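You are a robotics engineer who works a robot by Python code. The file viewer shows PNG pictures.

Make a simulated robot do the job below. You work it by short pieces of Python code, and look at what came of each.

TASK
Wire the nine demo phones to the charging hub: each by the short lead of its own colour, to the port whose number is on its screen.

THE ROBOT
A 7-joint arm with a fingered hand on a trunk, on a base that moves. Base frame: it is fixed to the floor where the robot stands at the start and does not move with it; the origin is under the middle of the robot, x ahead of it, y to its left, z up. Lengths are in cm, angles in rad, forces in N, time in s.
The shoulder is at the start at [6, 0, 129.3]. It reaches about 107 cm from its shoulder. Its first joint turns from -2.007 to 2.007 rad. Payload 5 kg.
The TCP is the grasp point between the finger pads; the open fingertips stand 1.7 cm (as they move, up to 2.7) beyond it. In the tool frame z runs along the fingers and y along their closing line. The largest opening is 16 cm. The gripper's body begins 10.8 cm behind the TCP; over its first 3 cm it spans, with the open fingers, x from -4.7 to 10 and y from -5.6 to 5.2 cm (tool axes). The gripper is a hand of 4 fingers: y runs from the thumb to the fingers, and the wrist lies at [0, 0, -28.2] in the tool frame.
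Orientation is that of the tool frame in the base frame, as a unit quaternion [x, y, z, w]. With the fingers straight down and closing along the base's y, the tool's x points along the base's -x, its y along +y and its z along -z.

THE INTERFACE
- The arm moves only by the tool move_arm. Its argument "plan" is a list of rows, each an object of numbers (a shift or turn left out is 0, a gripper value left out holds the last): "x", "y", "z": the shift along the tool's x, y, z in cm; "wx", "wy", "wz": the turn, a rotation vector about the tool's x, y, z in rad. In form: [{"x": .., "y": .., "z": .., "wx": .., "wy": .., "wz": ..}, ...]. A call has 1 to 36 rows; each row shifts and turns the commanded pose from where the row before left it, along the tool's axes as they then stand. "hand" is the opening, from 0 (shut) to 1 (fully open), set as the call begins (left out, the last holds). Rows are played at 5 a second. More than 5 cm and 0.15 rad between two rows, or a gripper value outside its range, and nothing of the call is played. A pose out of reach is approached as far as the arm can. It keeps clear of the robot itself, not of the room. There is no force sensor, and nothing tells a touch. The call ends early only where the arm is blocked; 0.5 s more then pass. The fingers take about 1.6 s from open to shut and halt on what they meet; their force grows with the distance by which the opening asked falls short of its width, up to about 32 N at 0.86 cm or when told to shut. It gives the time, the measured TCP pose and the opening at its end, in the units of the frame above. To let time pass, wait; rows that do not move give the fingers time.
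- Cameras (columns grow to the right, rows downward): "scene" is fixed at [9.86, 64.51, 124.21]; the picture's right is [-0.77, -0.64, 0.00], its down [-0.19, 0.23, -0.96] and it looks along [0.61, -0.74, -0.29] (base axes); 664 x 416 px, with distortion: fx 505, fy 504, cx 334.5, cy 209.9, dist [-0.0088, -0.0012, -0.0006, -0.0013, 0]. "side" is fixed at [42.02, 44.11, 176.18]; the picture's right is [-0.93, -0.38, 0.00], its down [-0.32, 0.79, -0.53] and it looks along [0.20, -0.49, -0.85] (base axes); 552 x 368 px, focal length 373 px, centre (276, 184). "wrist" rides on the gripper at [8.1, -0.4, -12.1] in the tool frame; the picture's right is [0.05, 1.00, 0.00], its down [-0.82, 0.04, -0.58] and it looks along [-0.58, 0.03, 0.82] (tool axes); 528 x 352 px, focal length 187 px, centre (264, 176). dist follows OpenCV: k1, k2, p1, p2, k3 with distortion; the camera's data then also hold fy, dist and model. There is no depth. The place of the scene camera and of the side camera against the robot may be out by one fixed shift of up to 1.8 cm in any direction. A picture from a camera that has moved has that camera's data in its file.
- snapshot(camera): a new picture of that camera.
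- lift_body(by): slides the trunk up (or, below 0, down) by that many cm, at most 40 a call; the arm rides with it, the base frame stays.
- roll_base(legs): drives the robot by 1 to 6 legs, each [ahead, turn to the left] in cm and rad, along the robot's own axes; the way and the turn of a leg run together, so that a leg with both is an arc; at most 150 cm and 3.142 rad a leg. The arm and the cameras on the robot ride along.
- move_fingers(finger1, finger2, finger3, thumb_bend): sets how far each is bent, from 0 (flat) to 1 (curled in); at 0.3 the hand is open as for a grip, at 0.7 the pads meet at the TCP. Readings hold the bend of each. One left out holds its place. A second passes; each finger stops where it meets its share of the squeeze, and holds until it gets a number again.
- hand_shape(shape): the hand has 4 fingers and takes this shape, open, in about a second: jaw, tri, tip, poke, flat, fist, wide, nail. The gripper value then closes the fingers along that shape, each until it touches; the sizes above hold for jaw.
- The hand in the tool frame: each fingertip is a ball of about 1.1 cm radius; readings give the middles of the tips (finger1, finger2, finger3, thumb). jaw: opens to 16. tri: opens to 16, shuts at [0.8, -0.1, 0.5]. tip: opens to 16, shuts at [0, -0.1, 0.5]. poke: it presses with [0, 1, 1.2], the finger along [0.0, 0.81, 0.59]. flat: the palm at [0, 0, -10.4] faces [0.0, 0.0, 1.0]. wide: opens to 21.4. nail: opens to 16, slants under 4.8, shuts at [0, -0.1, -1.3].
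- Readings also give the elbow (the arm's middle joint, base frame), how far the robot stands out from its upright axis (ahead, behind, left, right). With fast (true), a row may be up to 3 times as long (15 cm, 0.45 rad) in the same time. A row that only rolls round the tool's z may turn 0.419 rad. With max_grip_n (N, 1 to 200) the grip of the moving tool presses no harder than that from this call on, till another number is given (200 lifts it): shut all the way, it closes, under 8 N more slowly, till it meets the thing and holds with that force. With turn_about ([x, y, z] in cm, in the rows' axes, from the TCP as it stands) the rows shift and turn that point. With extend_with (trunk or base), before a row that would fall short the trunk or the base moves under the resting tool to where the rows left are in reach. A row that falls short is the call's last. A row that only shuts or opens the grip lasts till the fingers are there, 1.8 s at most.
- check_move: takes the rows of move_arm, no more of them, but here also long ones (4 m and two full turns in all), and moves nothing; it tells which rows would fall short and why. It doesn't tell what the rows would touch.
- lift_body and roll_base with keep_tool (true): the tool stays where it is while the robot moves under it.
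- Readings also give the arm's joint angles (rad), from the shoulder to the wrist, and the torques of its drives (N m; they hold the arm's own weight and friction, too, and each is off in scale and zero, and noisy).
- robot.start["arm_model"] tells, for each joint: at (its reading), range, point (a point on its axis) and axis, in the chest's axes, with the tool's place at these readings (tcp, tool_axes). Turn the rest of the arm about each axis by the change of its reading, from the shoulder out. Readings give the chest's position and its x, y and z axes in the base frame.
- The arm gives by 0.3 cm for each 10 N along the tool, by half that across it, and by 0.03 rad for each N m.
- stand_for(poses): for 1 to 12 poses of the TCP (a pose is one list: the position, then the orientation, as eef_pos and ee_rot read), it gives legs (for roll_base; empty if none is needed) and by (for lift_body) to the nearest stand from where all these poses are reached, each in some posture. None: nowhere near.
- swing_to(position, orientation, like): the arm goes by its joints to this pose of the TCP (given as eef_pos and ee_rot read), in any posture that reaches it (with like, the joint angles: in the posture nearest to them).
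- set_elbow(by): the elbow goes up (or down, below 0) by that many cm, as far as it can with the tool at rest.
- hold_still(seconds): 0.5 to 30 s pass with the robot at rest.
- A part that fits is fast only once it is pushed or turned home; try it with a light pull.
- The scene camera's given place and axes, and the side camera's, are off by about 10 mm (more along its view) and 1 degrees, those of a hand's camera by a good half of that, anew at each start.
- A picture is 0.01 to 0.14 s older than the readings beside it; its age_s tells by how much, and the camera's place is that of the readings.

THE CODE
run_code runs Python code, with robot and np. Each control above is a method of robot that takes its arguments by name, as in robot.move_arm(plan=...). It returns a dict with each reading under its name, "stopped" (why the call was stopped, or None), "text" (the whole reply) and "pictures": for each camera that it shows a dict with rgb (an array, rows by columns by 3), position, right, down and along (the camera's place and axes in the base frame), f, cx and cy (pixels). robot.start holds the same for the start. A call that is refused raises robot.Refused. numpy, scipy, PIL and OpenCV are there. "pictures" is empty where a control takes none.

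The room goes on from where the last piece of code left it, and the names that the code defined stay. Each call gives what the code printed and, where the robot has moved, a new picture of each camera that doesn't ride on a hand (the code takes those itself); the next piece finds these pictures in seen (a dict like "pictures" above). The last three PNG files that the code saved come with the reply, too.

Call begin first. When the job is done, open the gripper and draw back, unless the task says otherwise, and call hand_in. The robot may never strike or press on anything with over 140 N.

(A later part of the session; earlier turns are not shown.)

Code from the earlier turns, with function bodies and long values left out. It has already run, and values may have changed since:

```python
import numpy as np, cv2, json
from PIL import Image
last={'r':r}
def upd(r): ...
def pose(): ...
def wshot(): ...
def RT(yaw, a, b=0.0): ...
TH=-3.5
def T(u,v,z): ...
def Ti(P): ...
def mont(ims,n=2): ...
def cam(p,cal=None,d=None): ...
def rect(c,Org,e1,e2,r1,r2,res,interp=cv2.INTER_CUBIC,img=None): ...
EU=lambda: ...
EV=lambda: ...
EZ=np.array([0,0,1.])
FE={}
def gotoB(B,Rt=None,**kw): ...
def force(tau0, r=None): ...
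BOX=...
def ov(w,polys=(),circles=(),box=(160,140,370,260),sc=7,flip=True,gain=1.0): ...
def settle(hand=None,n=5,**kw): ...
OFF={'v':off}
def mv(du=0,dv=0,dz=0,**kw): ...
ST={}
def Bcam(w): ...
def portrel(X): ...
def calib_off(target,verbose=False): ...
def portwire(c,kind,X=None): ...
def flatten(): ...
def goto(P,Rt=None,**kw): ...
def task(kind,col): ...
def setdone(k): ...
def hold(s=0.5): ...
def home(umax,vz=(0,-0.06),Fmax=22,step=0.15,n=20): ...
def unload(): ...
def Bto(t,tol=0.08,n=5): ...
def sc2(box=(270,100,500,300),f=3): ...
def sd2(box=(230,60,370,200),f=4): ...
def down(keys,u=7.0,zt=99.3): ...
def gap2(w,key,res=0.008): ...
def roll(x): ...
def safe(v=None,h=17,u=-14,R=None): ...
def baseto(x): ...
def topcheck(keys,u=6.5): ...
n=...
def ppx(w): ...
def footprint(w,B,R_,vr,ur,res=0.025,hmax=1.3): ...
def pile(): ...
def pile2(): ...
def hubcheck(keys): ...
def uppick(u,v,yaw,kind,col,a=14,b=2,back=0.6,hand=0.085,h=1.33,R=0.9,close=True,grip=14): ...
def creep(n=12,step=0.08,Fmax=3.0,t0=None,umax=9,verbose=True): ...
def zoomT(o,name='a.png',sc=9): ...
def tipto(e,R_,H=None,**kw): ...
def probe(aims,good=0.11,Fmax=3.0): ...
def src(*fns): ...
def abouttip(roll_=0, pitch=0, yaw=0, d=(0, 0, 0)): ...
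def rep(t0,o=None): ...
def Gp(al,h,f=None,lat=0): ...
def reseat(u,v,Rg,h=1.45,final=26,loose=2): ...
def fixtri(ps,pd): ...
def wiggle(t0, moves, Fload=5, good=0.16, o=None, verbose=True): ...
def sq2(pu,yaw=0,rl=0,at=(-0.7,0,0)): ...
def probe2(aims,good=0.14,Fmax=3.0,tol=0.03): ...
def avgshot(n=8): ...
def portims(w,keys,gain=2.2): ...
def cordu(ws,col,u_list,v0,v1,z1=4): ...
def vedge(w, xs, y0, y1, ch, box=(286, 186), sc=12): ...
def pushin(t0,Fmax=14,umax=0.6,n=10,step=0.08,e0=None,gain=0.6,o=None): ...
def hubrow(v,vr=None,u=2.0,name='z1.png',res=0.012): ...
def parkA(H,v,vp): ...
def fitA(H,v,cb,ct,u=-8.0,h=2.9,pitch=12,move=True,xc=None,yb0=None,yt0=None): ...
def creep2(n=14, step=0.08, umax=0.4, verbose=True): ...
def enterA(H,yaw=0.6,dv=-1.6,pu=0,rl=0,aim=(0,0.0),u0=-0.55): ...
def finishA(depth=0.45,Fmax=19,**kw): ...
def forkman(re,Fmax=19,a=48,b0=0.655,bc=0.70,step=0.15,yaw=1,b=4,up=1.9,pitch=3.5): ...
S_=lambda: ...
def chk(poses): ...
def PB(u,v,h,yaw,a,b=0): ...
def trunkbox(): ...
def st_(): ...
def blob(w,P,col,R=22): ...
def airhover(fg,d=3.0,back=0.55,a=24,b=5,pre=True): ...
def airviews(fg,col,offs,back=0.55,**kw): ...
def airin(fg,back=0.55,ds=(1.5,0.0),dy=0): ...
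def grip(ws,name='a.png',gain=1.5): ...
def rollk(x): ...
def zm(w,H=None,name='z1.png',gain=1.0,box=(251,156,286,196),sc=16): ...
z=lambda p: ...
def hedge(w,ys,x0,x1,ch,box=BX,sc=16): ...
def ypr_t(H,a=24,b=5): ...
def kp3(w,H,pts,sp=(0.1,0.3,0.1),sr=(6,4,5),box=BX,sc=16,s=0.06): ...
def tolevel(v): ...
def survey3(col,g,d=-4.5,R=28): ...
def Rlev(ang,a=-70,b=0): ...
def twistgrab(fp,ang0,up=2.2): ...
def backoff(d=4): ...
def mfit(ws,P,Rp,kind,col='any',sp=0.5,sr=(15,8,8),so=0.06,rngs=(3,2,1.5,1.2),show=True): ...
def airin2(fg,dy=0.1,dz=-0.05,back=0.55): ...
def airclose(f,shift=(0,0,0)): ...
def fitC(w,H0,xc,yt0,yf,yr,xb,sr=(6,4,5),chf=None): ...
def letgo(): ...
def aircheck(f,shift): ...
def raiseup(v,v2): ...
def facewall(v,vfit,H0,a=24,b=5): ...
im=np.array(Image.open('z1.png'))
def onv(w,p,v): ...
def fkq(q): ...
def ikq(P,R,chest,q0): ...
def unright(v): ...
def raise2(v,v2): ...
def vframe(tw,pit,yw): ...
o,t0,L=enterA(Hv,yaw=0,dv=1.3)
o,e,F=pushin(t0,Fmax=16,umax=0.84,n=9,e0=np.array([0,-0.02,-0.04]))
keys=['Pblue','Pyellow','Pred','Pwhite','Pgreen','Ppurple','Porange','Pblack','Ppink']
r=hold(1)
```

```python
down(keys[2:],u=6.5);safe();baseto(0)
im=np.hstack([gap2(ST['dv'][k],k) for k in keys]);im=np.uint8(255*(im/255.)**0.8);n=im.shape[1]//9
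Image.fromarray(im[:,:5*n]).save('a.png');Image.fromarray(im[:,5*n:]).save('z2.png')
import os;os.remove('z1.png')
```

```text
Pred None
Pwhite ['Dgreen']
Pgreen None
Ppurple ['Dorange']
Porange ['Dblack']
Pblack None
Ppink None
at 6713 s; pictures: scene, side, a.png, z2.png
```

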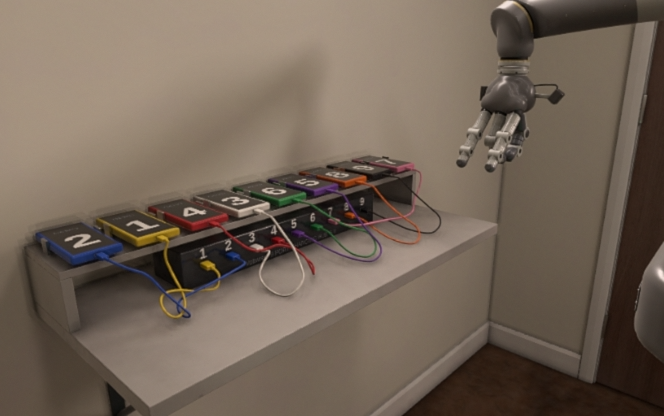

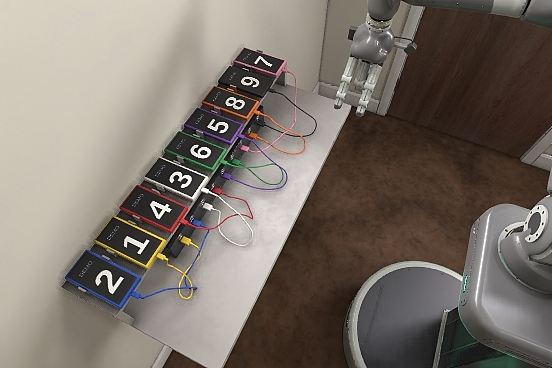

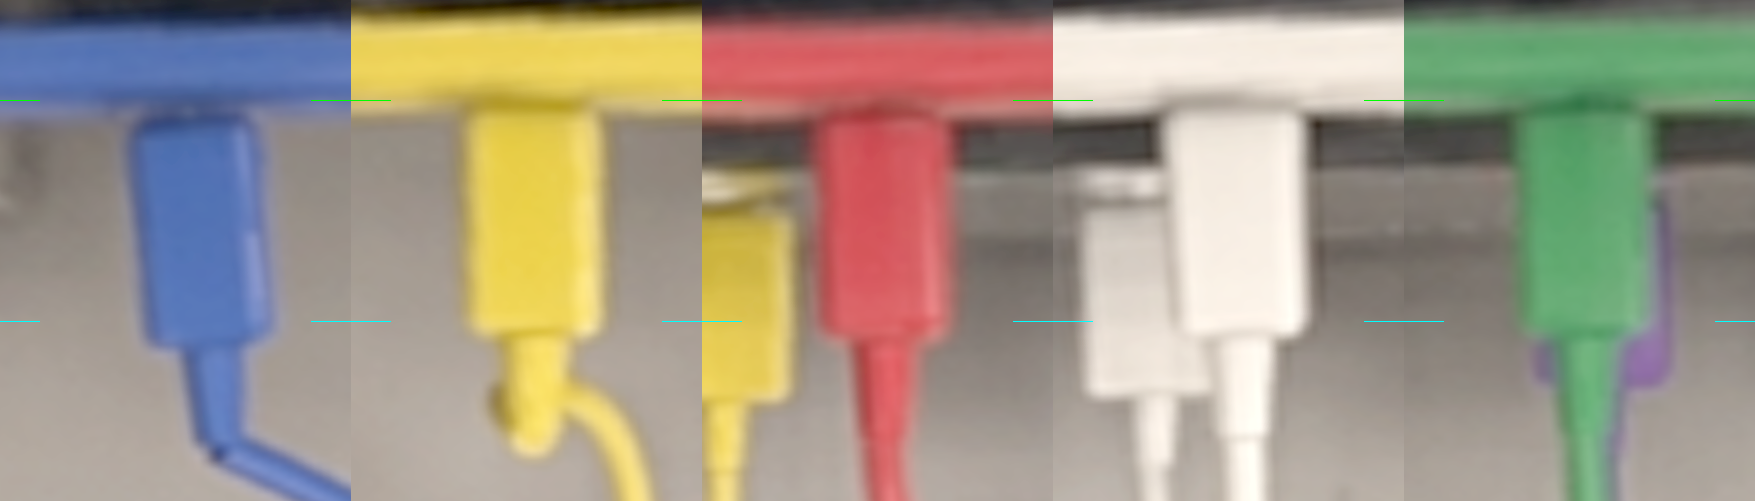

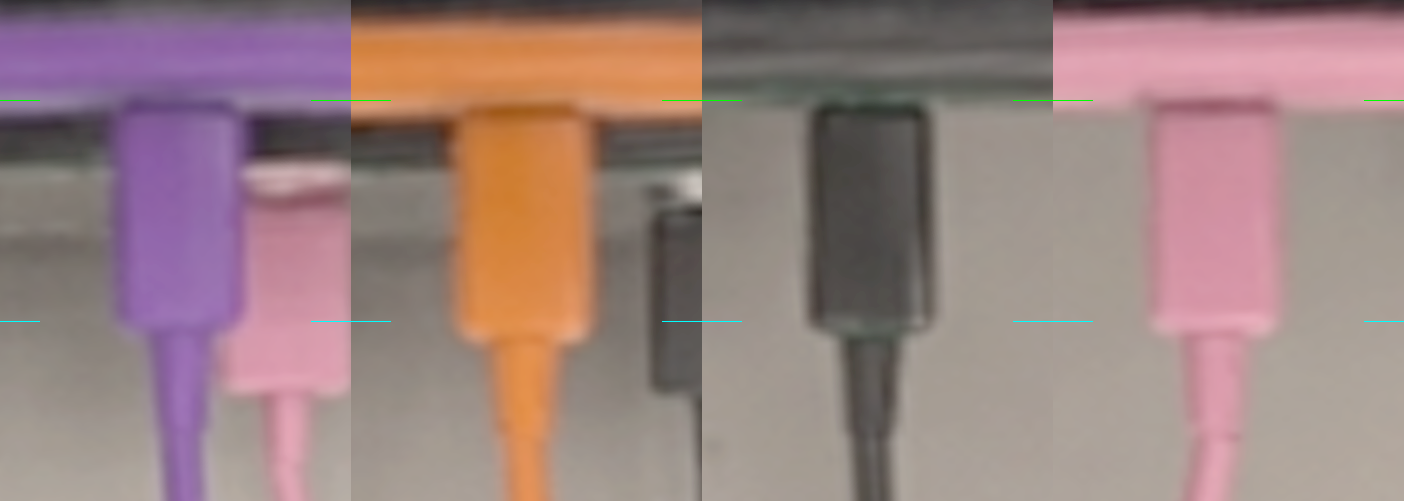

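```python
safe(v=-18,h=18,u=-14,R=RT(TH,6));ims=[];HW=[]
for v in(-18,-2.5,13.1):
    w=hubrow(v+0.3,vr=(v-7,v+7),name='z1.png',res=0.012);HW.append(w);ims.append(np.array(Image.open('z1.png')))
safe();Image.fromarray(np.vstack(ims)).save('z1.png')
```

```text
at 6726 s; pictures: scene, side, z1.png
```

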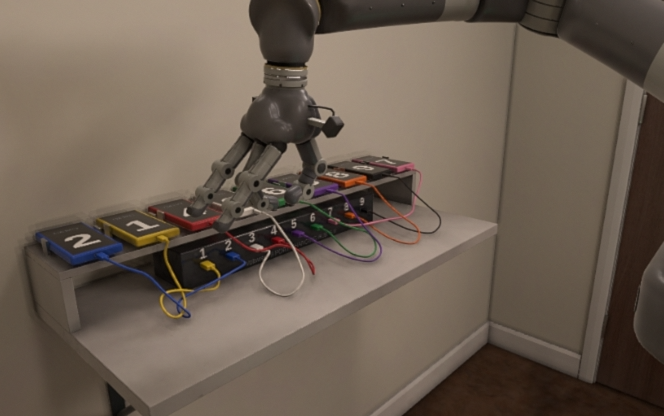

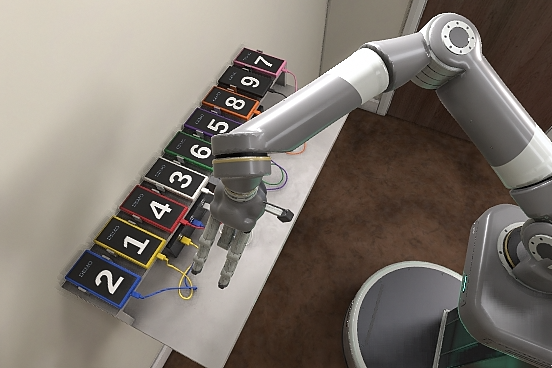

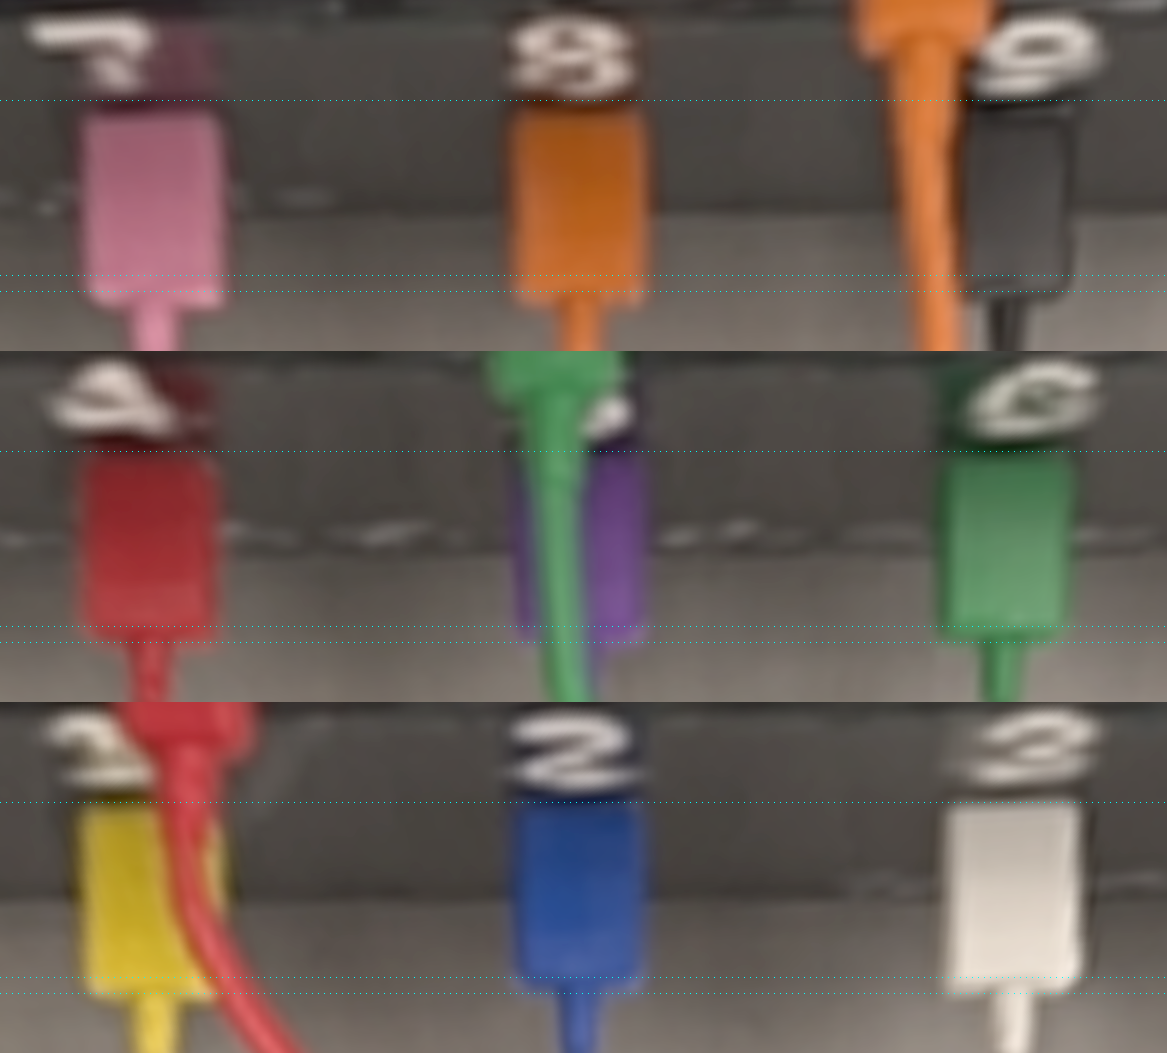

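```python
hold(15);safe(v=25,h=17,u=-14,R=RT(TH,0));baseto(13);ims=[]
for k in('Pblue','Pyellow'):
    v=Ti(FE[k]['X'])[1]+0.4
    for u_ in(6.5,7.8):
        goto(T(u_,v,100.3),RT(TH,0));goto(T(u_,v,99.3),pad=1);hold();w=avgshot(8);print(k,(Ti(cam(w)['position'])-Ti(FE[k]['X'])).round(2));ims.append(gap2(w,k));goto(T(u_,v,100.3))
safe();baseto(0);Image.fromarray(np.hstack(ims)).save('z1.png')
```

```text
Pblue [-2.67 -0.34 16.15]
Pblue [-1.31 -0.43 16.06]
Pyellow [-2.47 -0.4  16.09]
Pyellow [-1.21 -0.45 15.99]
at 6759 s; pictures: scene, side, z1.png
```

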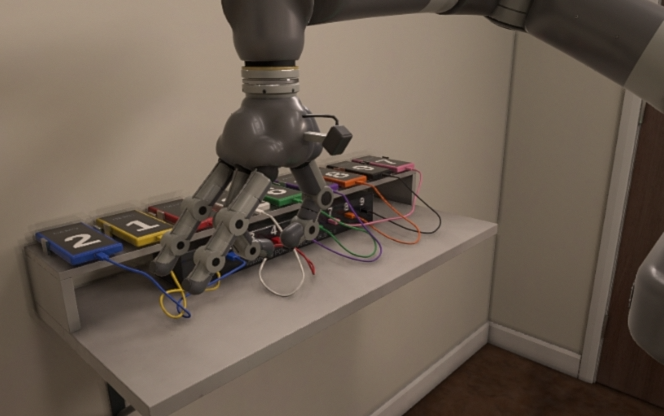

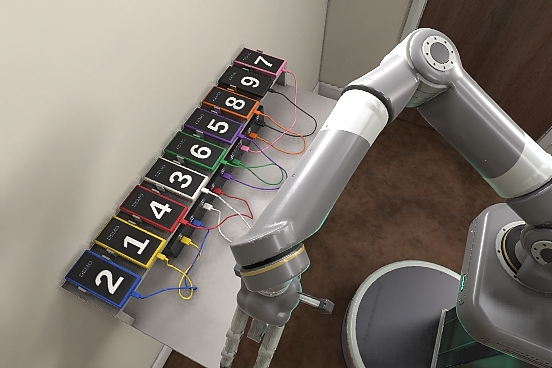

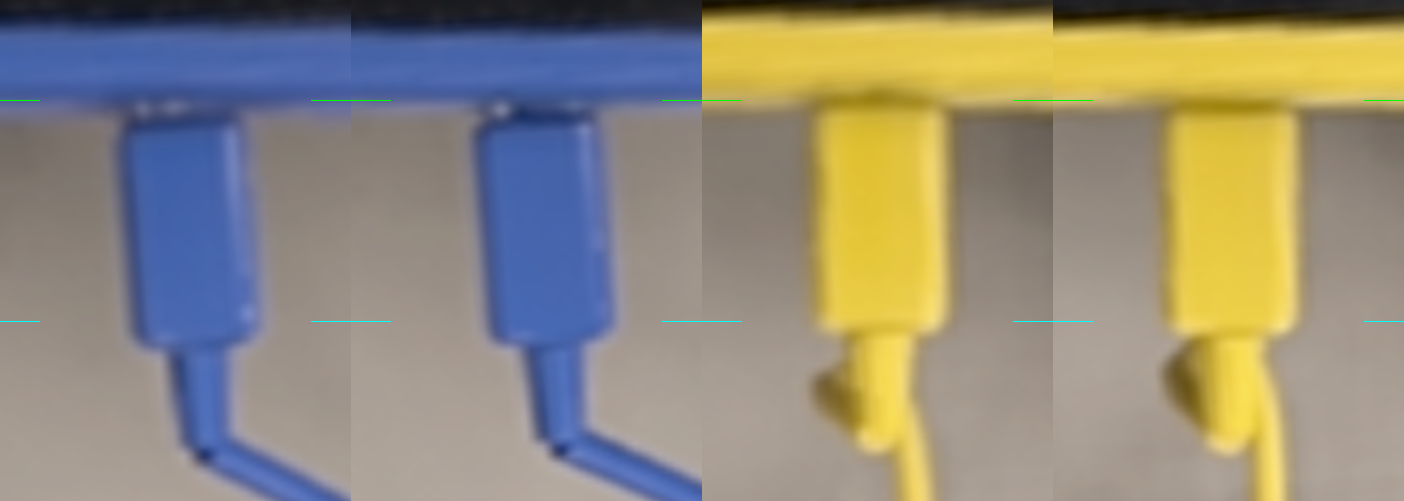

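```python
task('C','blue');BOXB=BOX.pop('plug Pblue');R_=RT(TH,24,4.3)
safe(v=35,h=17,u=-12,R=R_);settle(0.10,max_grip_n=32);flatten();calib_off(None)
gotoB(ST['port']-2.2*EU()+3.0*EZ-OFF['v'],R_,step=1.5,pad=1)
w=Bto([-1.75,-0.1,1.7]);w1=Bto([-1.65,-0.1,0.8]);w2=Bto([-1.58,-0.1,-0.05],tol=0.07)
Image.fromarray(mont([ov(x,portwire(cam(x),'C'),box=(234,130,300,205),sc=6,gain=1.4) for x in (w,w1,w2)],3)).save('a.png')
```

```text
idle [3.04, 12.63, -1.59] [-2.99, 12.62, -1.69]
  B [-1.71 -0.05  1.75] ['H1', 'Dred', 'Lf']
  B [-1.72 -0.15  0.86] ['H1', 'Dblue', 'Dred', 'Lf']
  B [-1.57 -0.09 -0.01] ['H1', 'Dblue', 'Lf']
at 6772 s; pictures: scene, side, a.png
```

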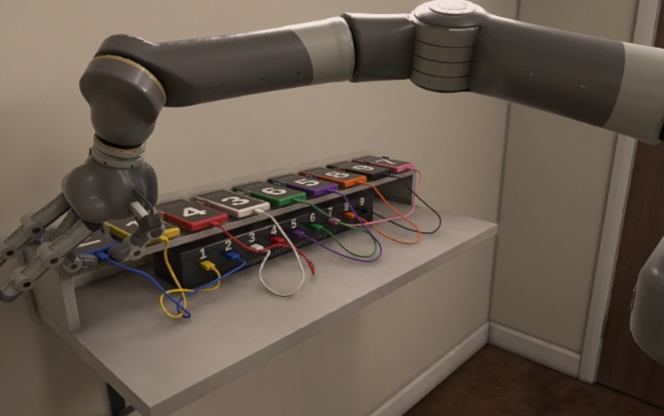

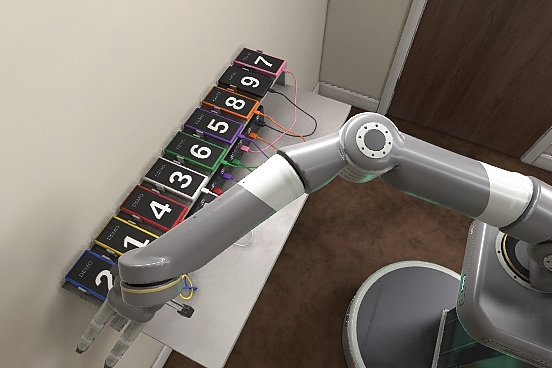

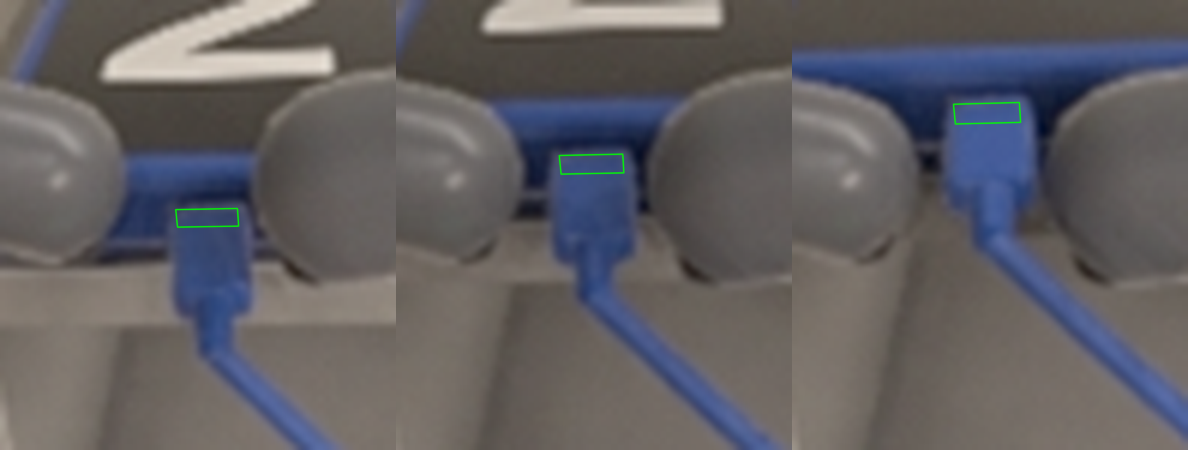

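```python
settle(0,max_grip_n=5);r=settle(0,max_grip_n=26);flatten();print(last['r']['fingertips'])
why,L=home(-1.3,vz=(-0.0,-0.05),Fmax=12,step=0.08,n=12)
```

```text
idle [3.04, 12.47, -1.52] [-3.04, 12.56, -1.5]
[[3.04, 12.47, -1.52], [0.09, 1.22, -1.17], [-3.04, 12.56, -1.5], [-0.05, -1.51, -1.51]]
   force [-1.56 -0.10 0.01|2 2 -1|2.73] [-1.53 -0.08 -0.02|3 2 -1|2.73] [-1.56 -0.01 -0.02|6 4 -2|2.73] [-1.49 0.00 -0.03|8 5 -1|2.73] [-1.54 0.04 0.03|10 5 -2|2.74] [-1.49 0.04 0.01|11 5 -1|2.74] [-1.42 0.04 -0.07|12 4 -1|2.74] [-1.43 0.03 -0.09|12 4 0|2.74]
at 6781 s; pictures: scene, side, a.png
```

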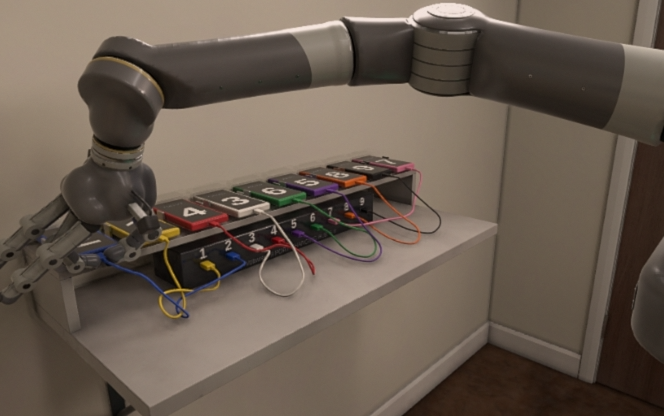

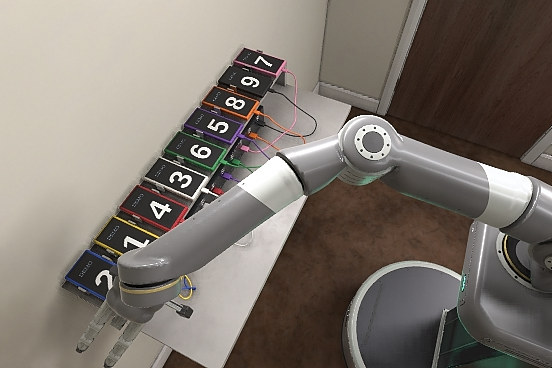

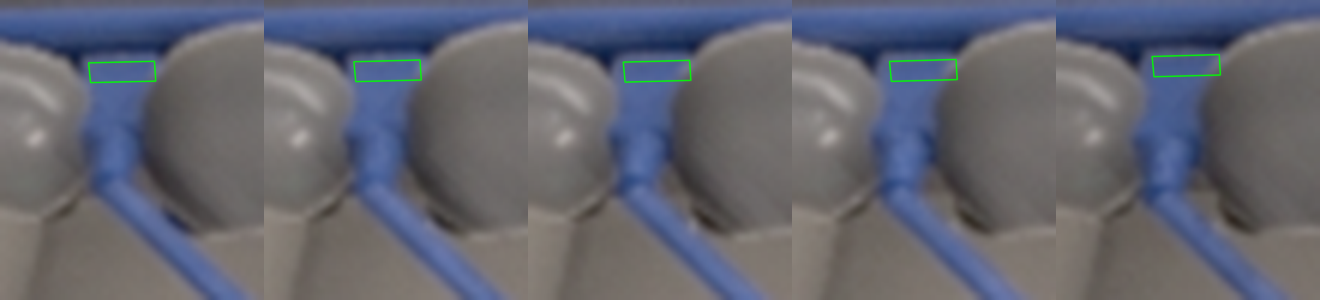

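```python
t0=ST['t0'];mv(-0.4,-0.06,0,check=False);print(force(t0).round(1));unload();settle(0.10,max_grip_n=32);flatten();wa=wshot();mv(-0.1,0,2.0,check=False);wb_=wshot();mv(-2,0,2)
Image.fromarray(mont([ov(x,box=(234,120,300,205),sc=5,gain=1.3) for x in (wa,wb_)],2)).save('a.png');BOX['plug Pblue']=BOXB
safe(v=25,h=17,u=-14,R=RT(TH,0));baseto(13);ims=[]
for k in('Pblue','Pyellow'):
    v=Ti(FE[k]['X'])[1]+0.4
    for u_ in(6.5,7.8):
        goto(T(u_,v,100.3),RT(TH,0));goto(T(u_,v,99.3),pad=1);hold();w=avgshot(8);ims.append(gap2(w,k));goto(T(u_,v,100.3))
safe();baseto(0);Image.fromarray(np.hstack(ims)).save('z1.png')
w=hubrow(15.7,vr=(5,21),name='z2.png',res=0.014);safe()
```

```text
[ 3.1  0.3 -0.2]
  idle [2.98, 12.6, -1.6] [-3.0, 12.62, -1.75]
at 6815 s; pictures: scene, side, a.png, z1.png, z2.png
```

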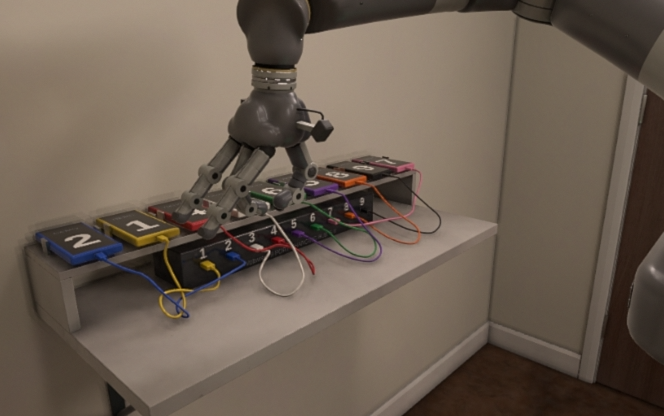

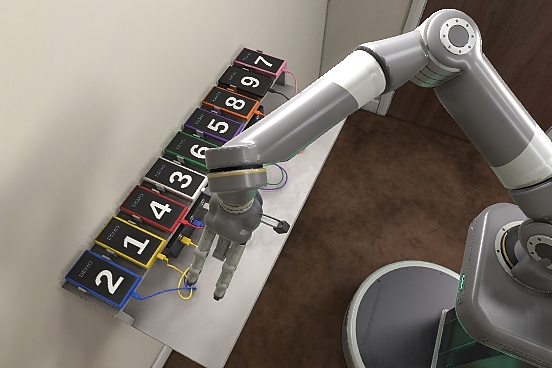

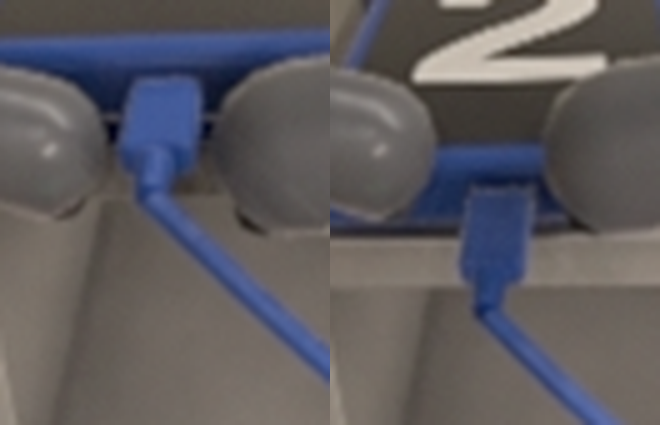

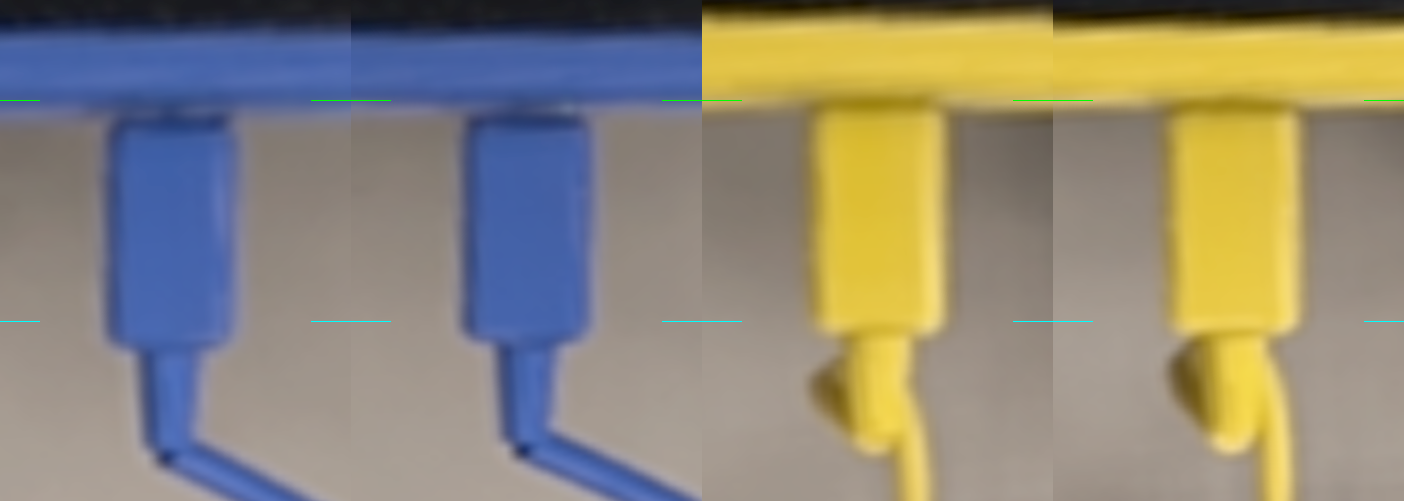

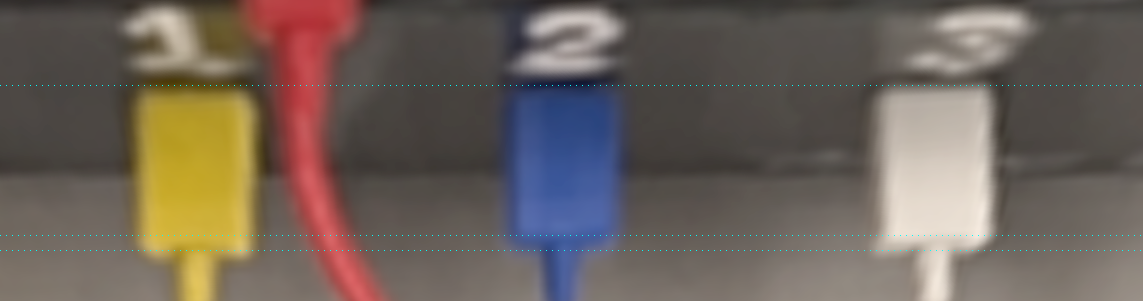

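```python
safe(v=18,h=17,u=-14,R=RT(TH,0));baseto(9);ims=[]
for n_,dv in[(1,2.0),(2,-1.2),(3,2.0),(4,0),(5,2.2),(6,0),(7,-2.2),(8,1.2),(9,-2.0)]:
    k='HP%d'%n_;v=Ti(FE[k]['X'])[1]+0.4+dv
    goto(T(6.0,v,100.3),RT(TH,0));goto(T(6.0,v,99.6),pad=1);hold();w=avgshot(6)
    im=rect(cam(w),FE[k]['X']+0.38*EZ,-EV(),-EU(),(-1.5,1.5),(-1.0,3.2),0.012)[0];ims.append(np.uint8(255*(im/255.)**0.65))
safe();baseto(0)
Image.fromarray(np.vstack([np.hstack(ims[:5]),np.hstack(ims[5:]+[ims[0]*0])])).save('z1.png')
```

```text
at 6840 s; pictures: scene, side, z1.png
```

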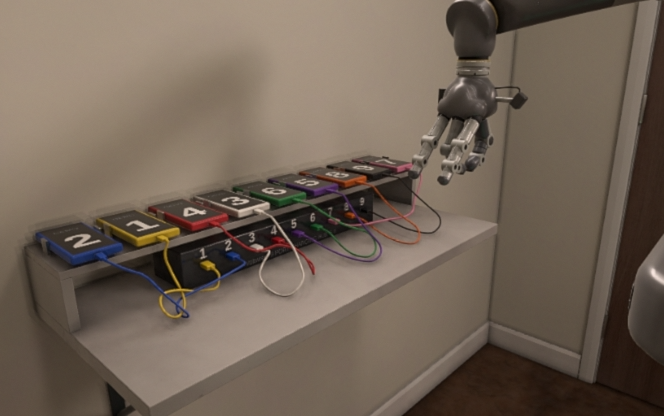

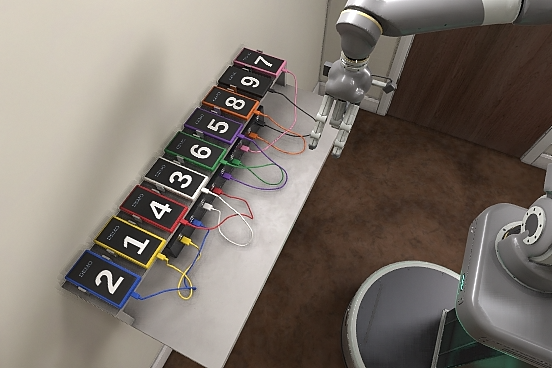

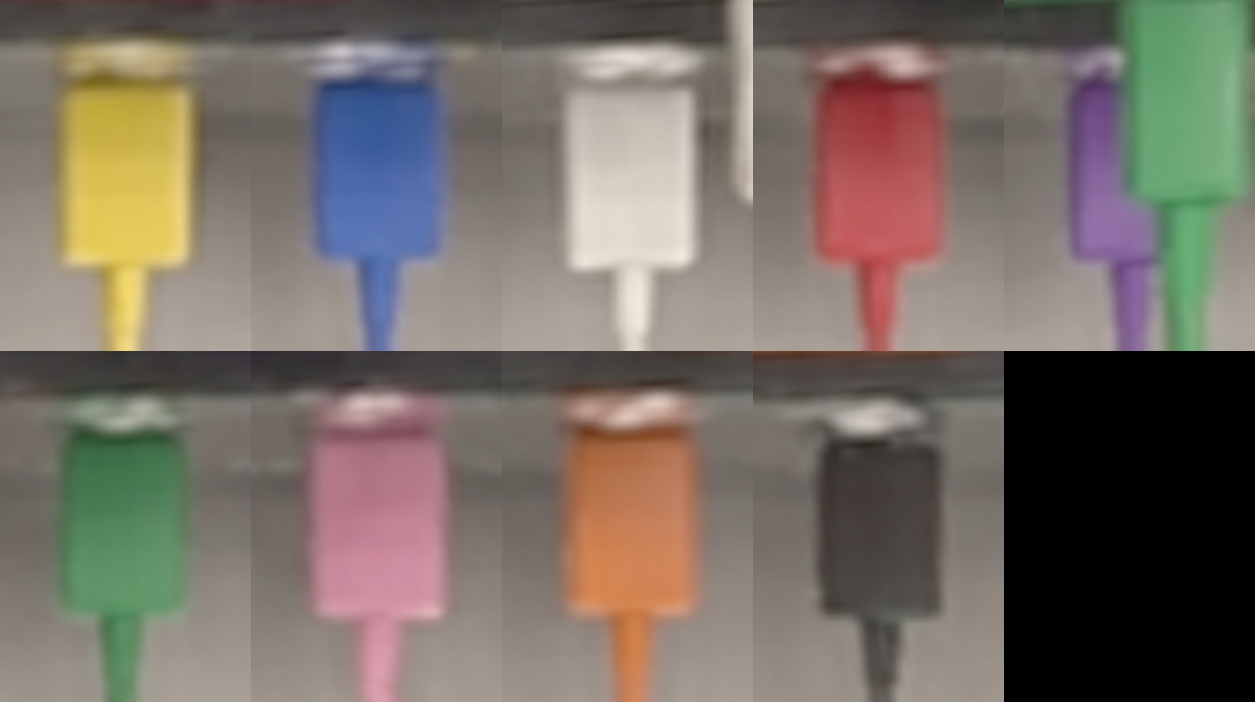

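```python
safe(v=-3,h=24,u=-20,R=RT(TH,22));roll(-15);trunkbox()
upd(robot.hand_shape(shape='jaw'));r=settle(1.0,max_grip_n=200);hold(10);print(r['gripper_width'],Ti(pose()[0]).round(1))
w=avgshot(4);Image.fromarray(cv2.resize(w['rgb'][::-1,::-1][100:260,110:420],None,fx=4,fy=4,interpolation=cv2.INTER_CUBIC)).save('a.png')
Image.fromarray(sc2((20,140,470,340),3)).save('z1.png');Image.fromarray(sd2((50,35,360,320),4)).save('z2.png')
```

```text
15.93 [-34.9  -3.2 108.1]
at 6856 s; pictures: scene, side, a.png, z1.png, z2.png
```

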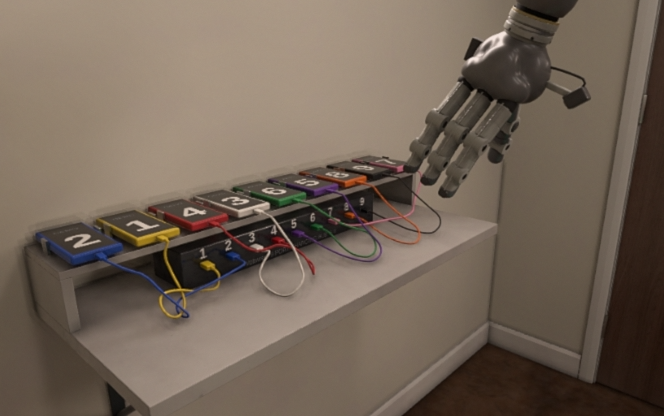

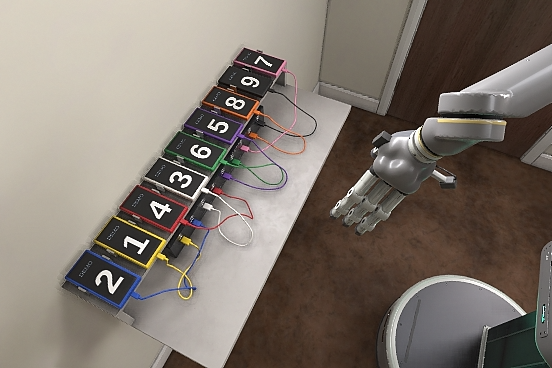

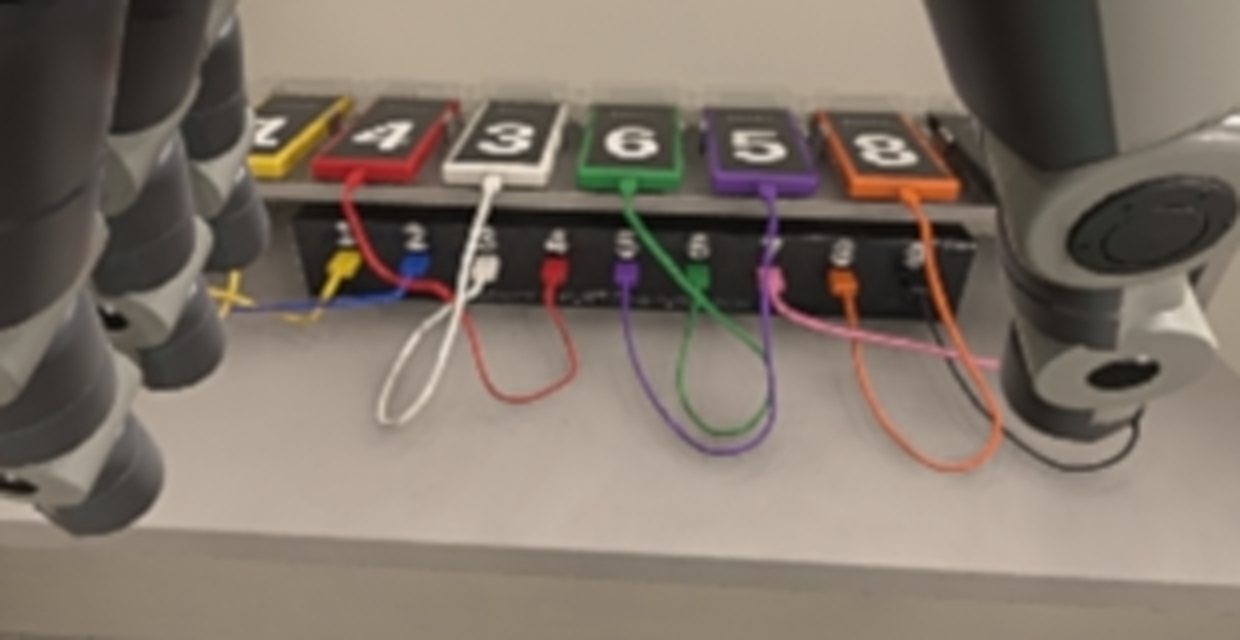

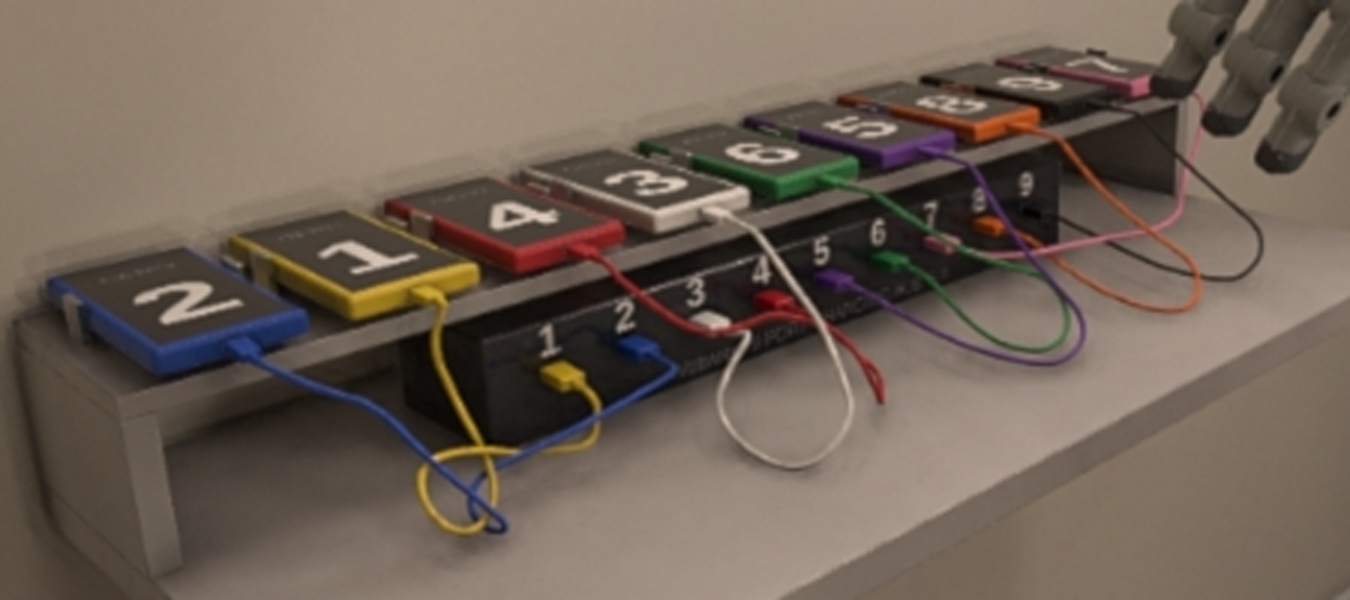

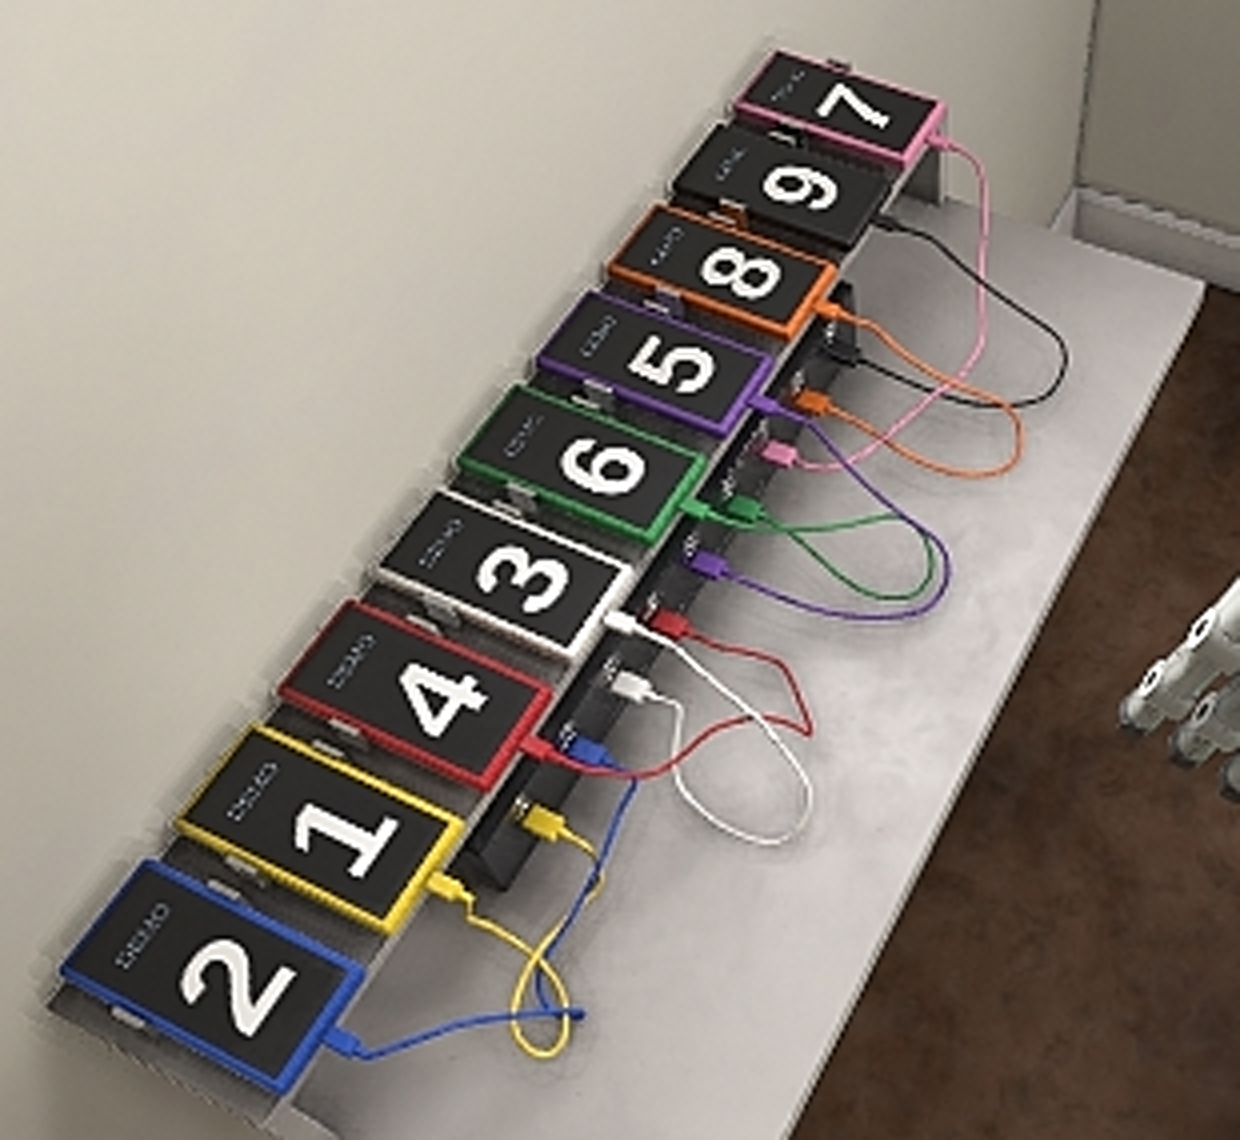

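Request:
hand_in()

```text
Handed in.
```

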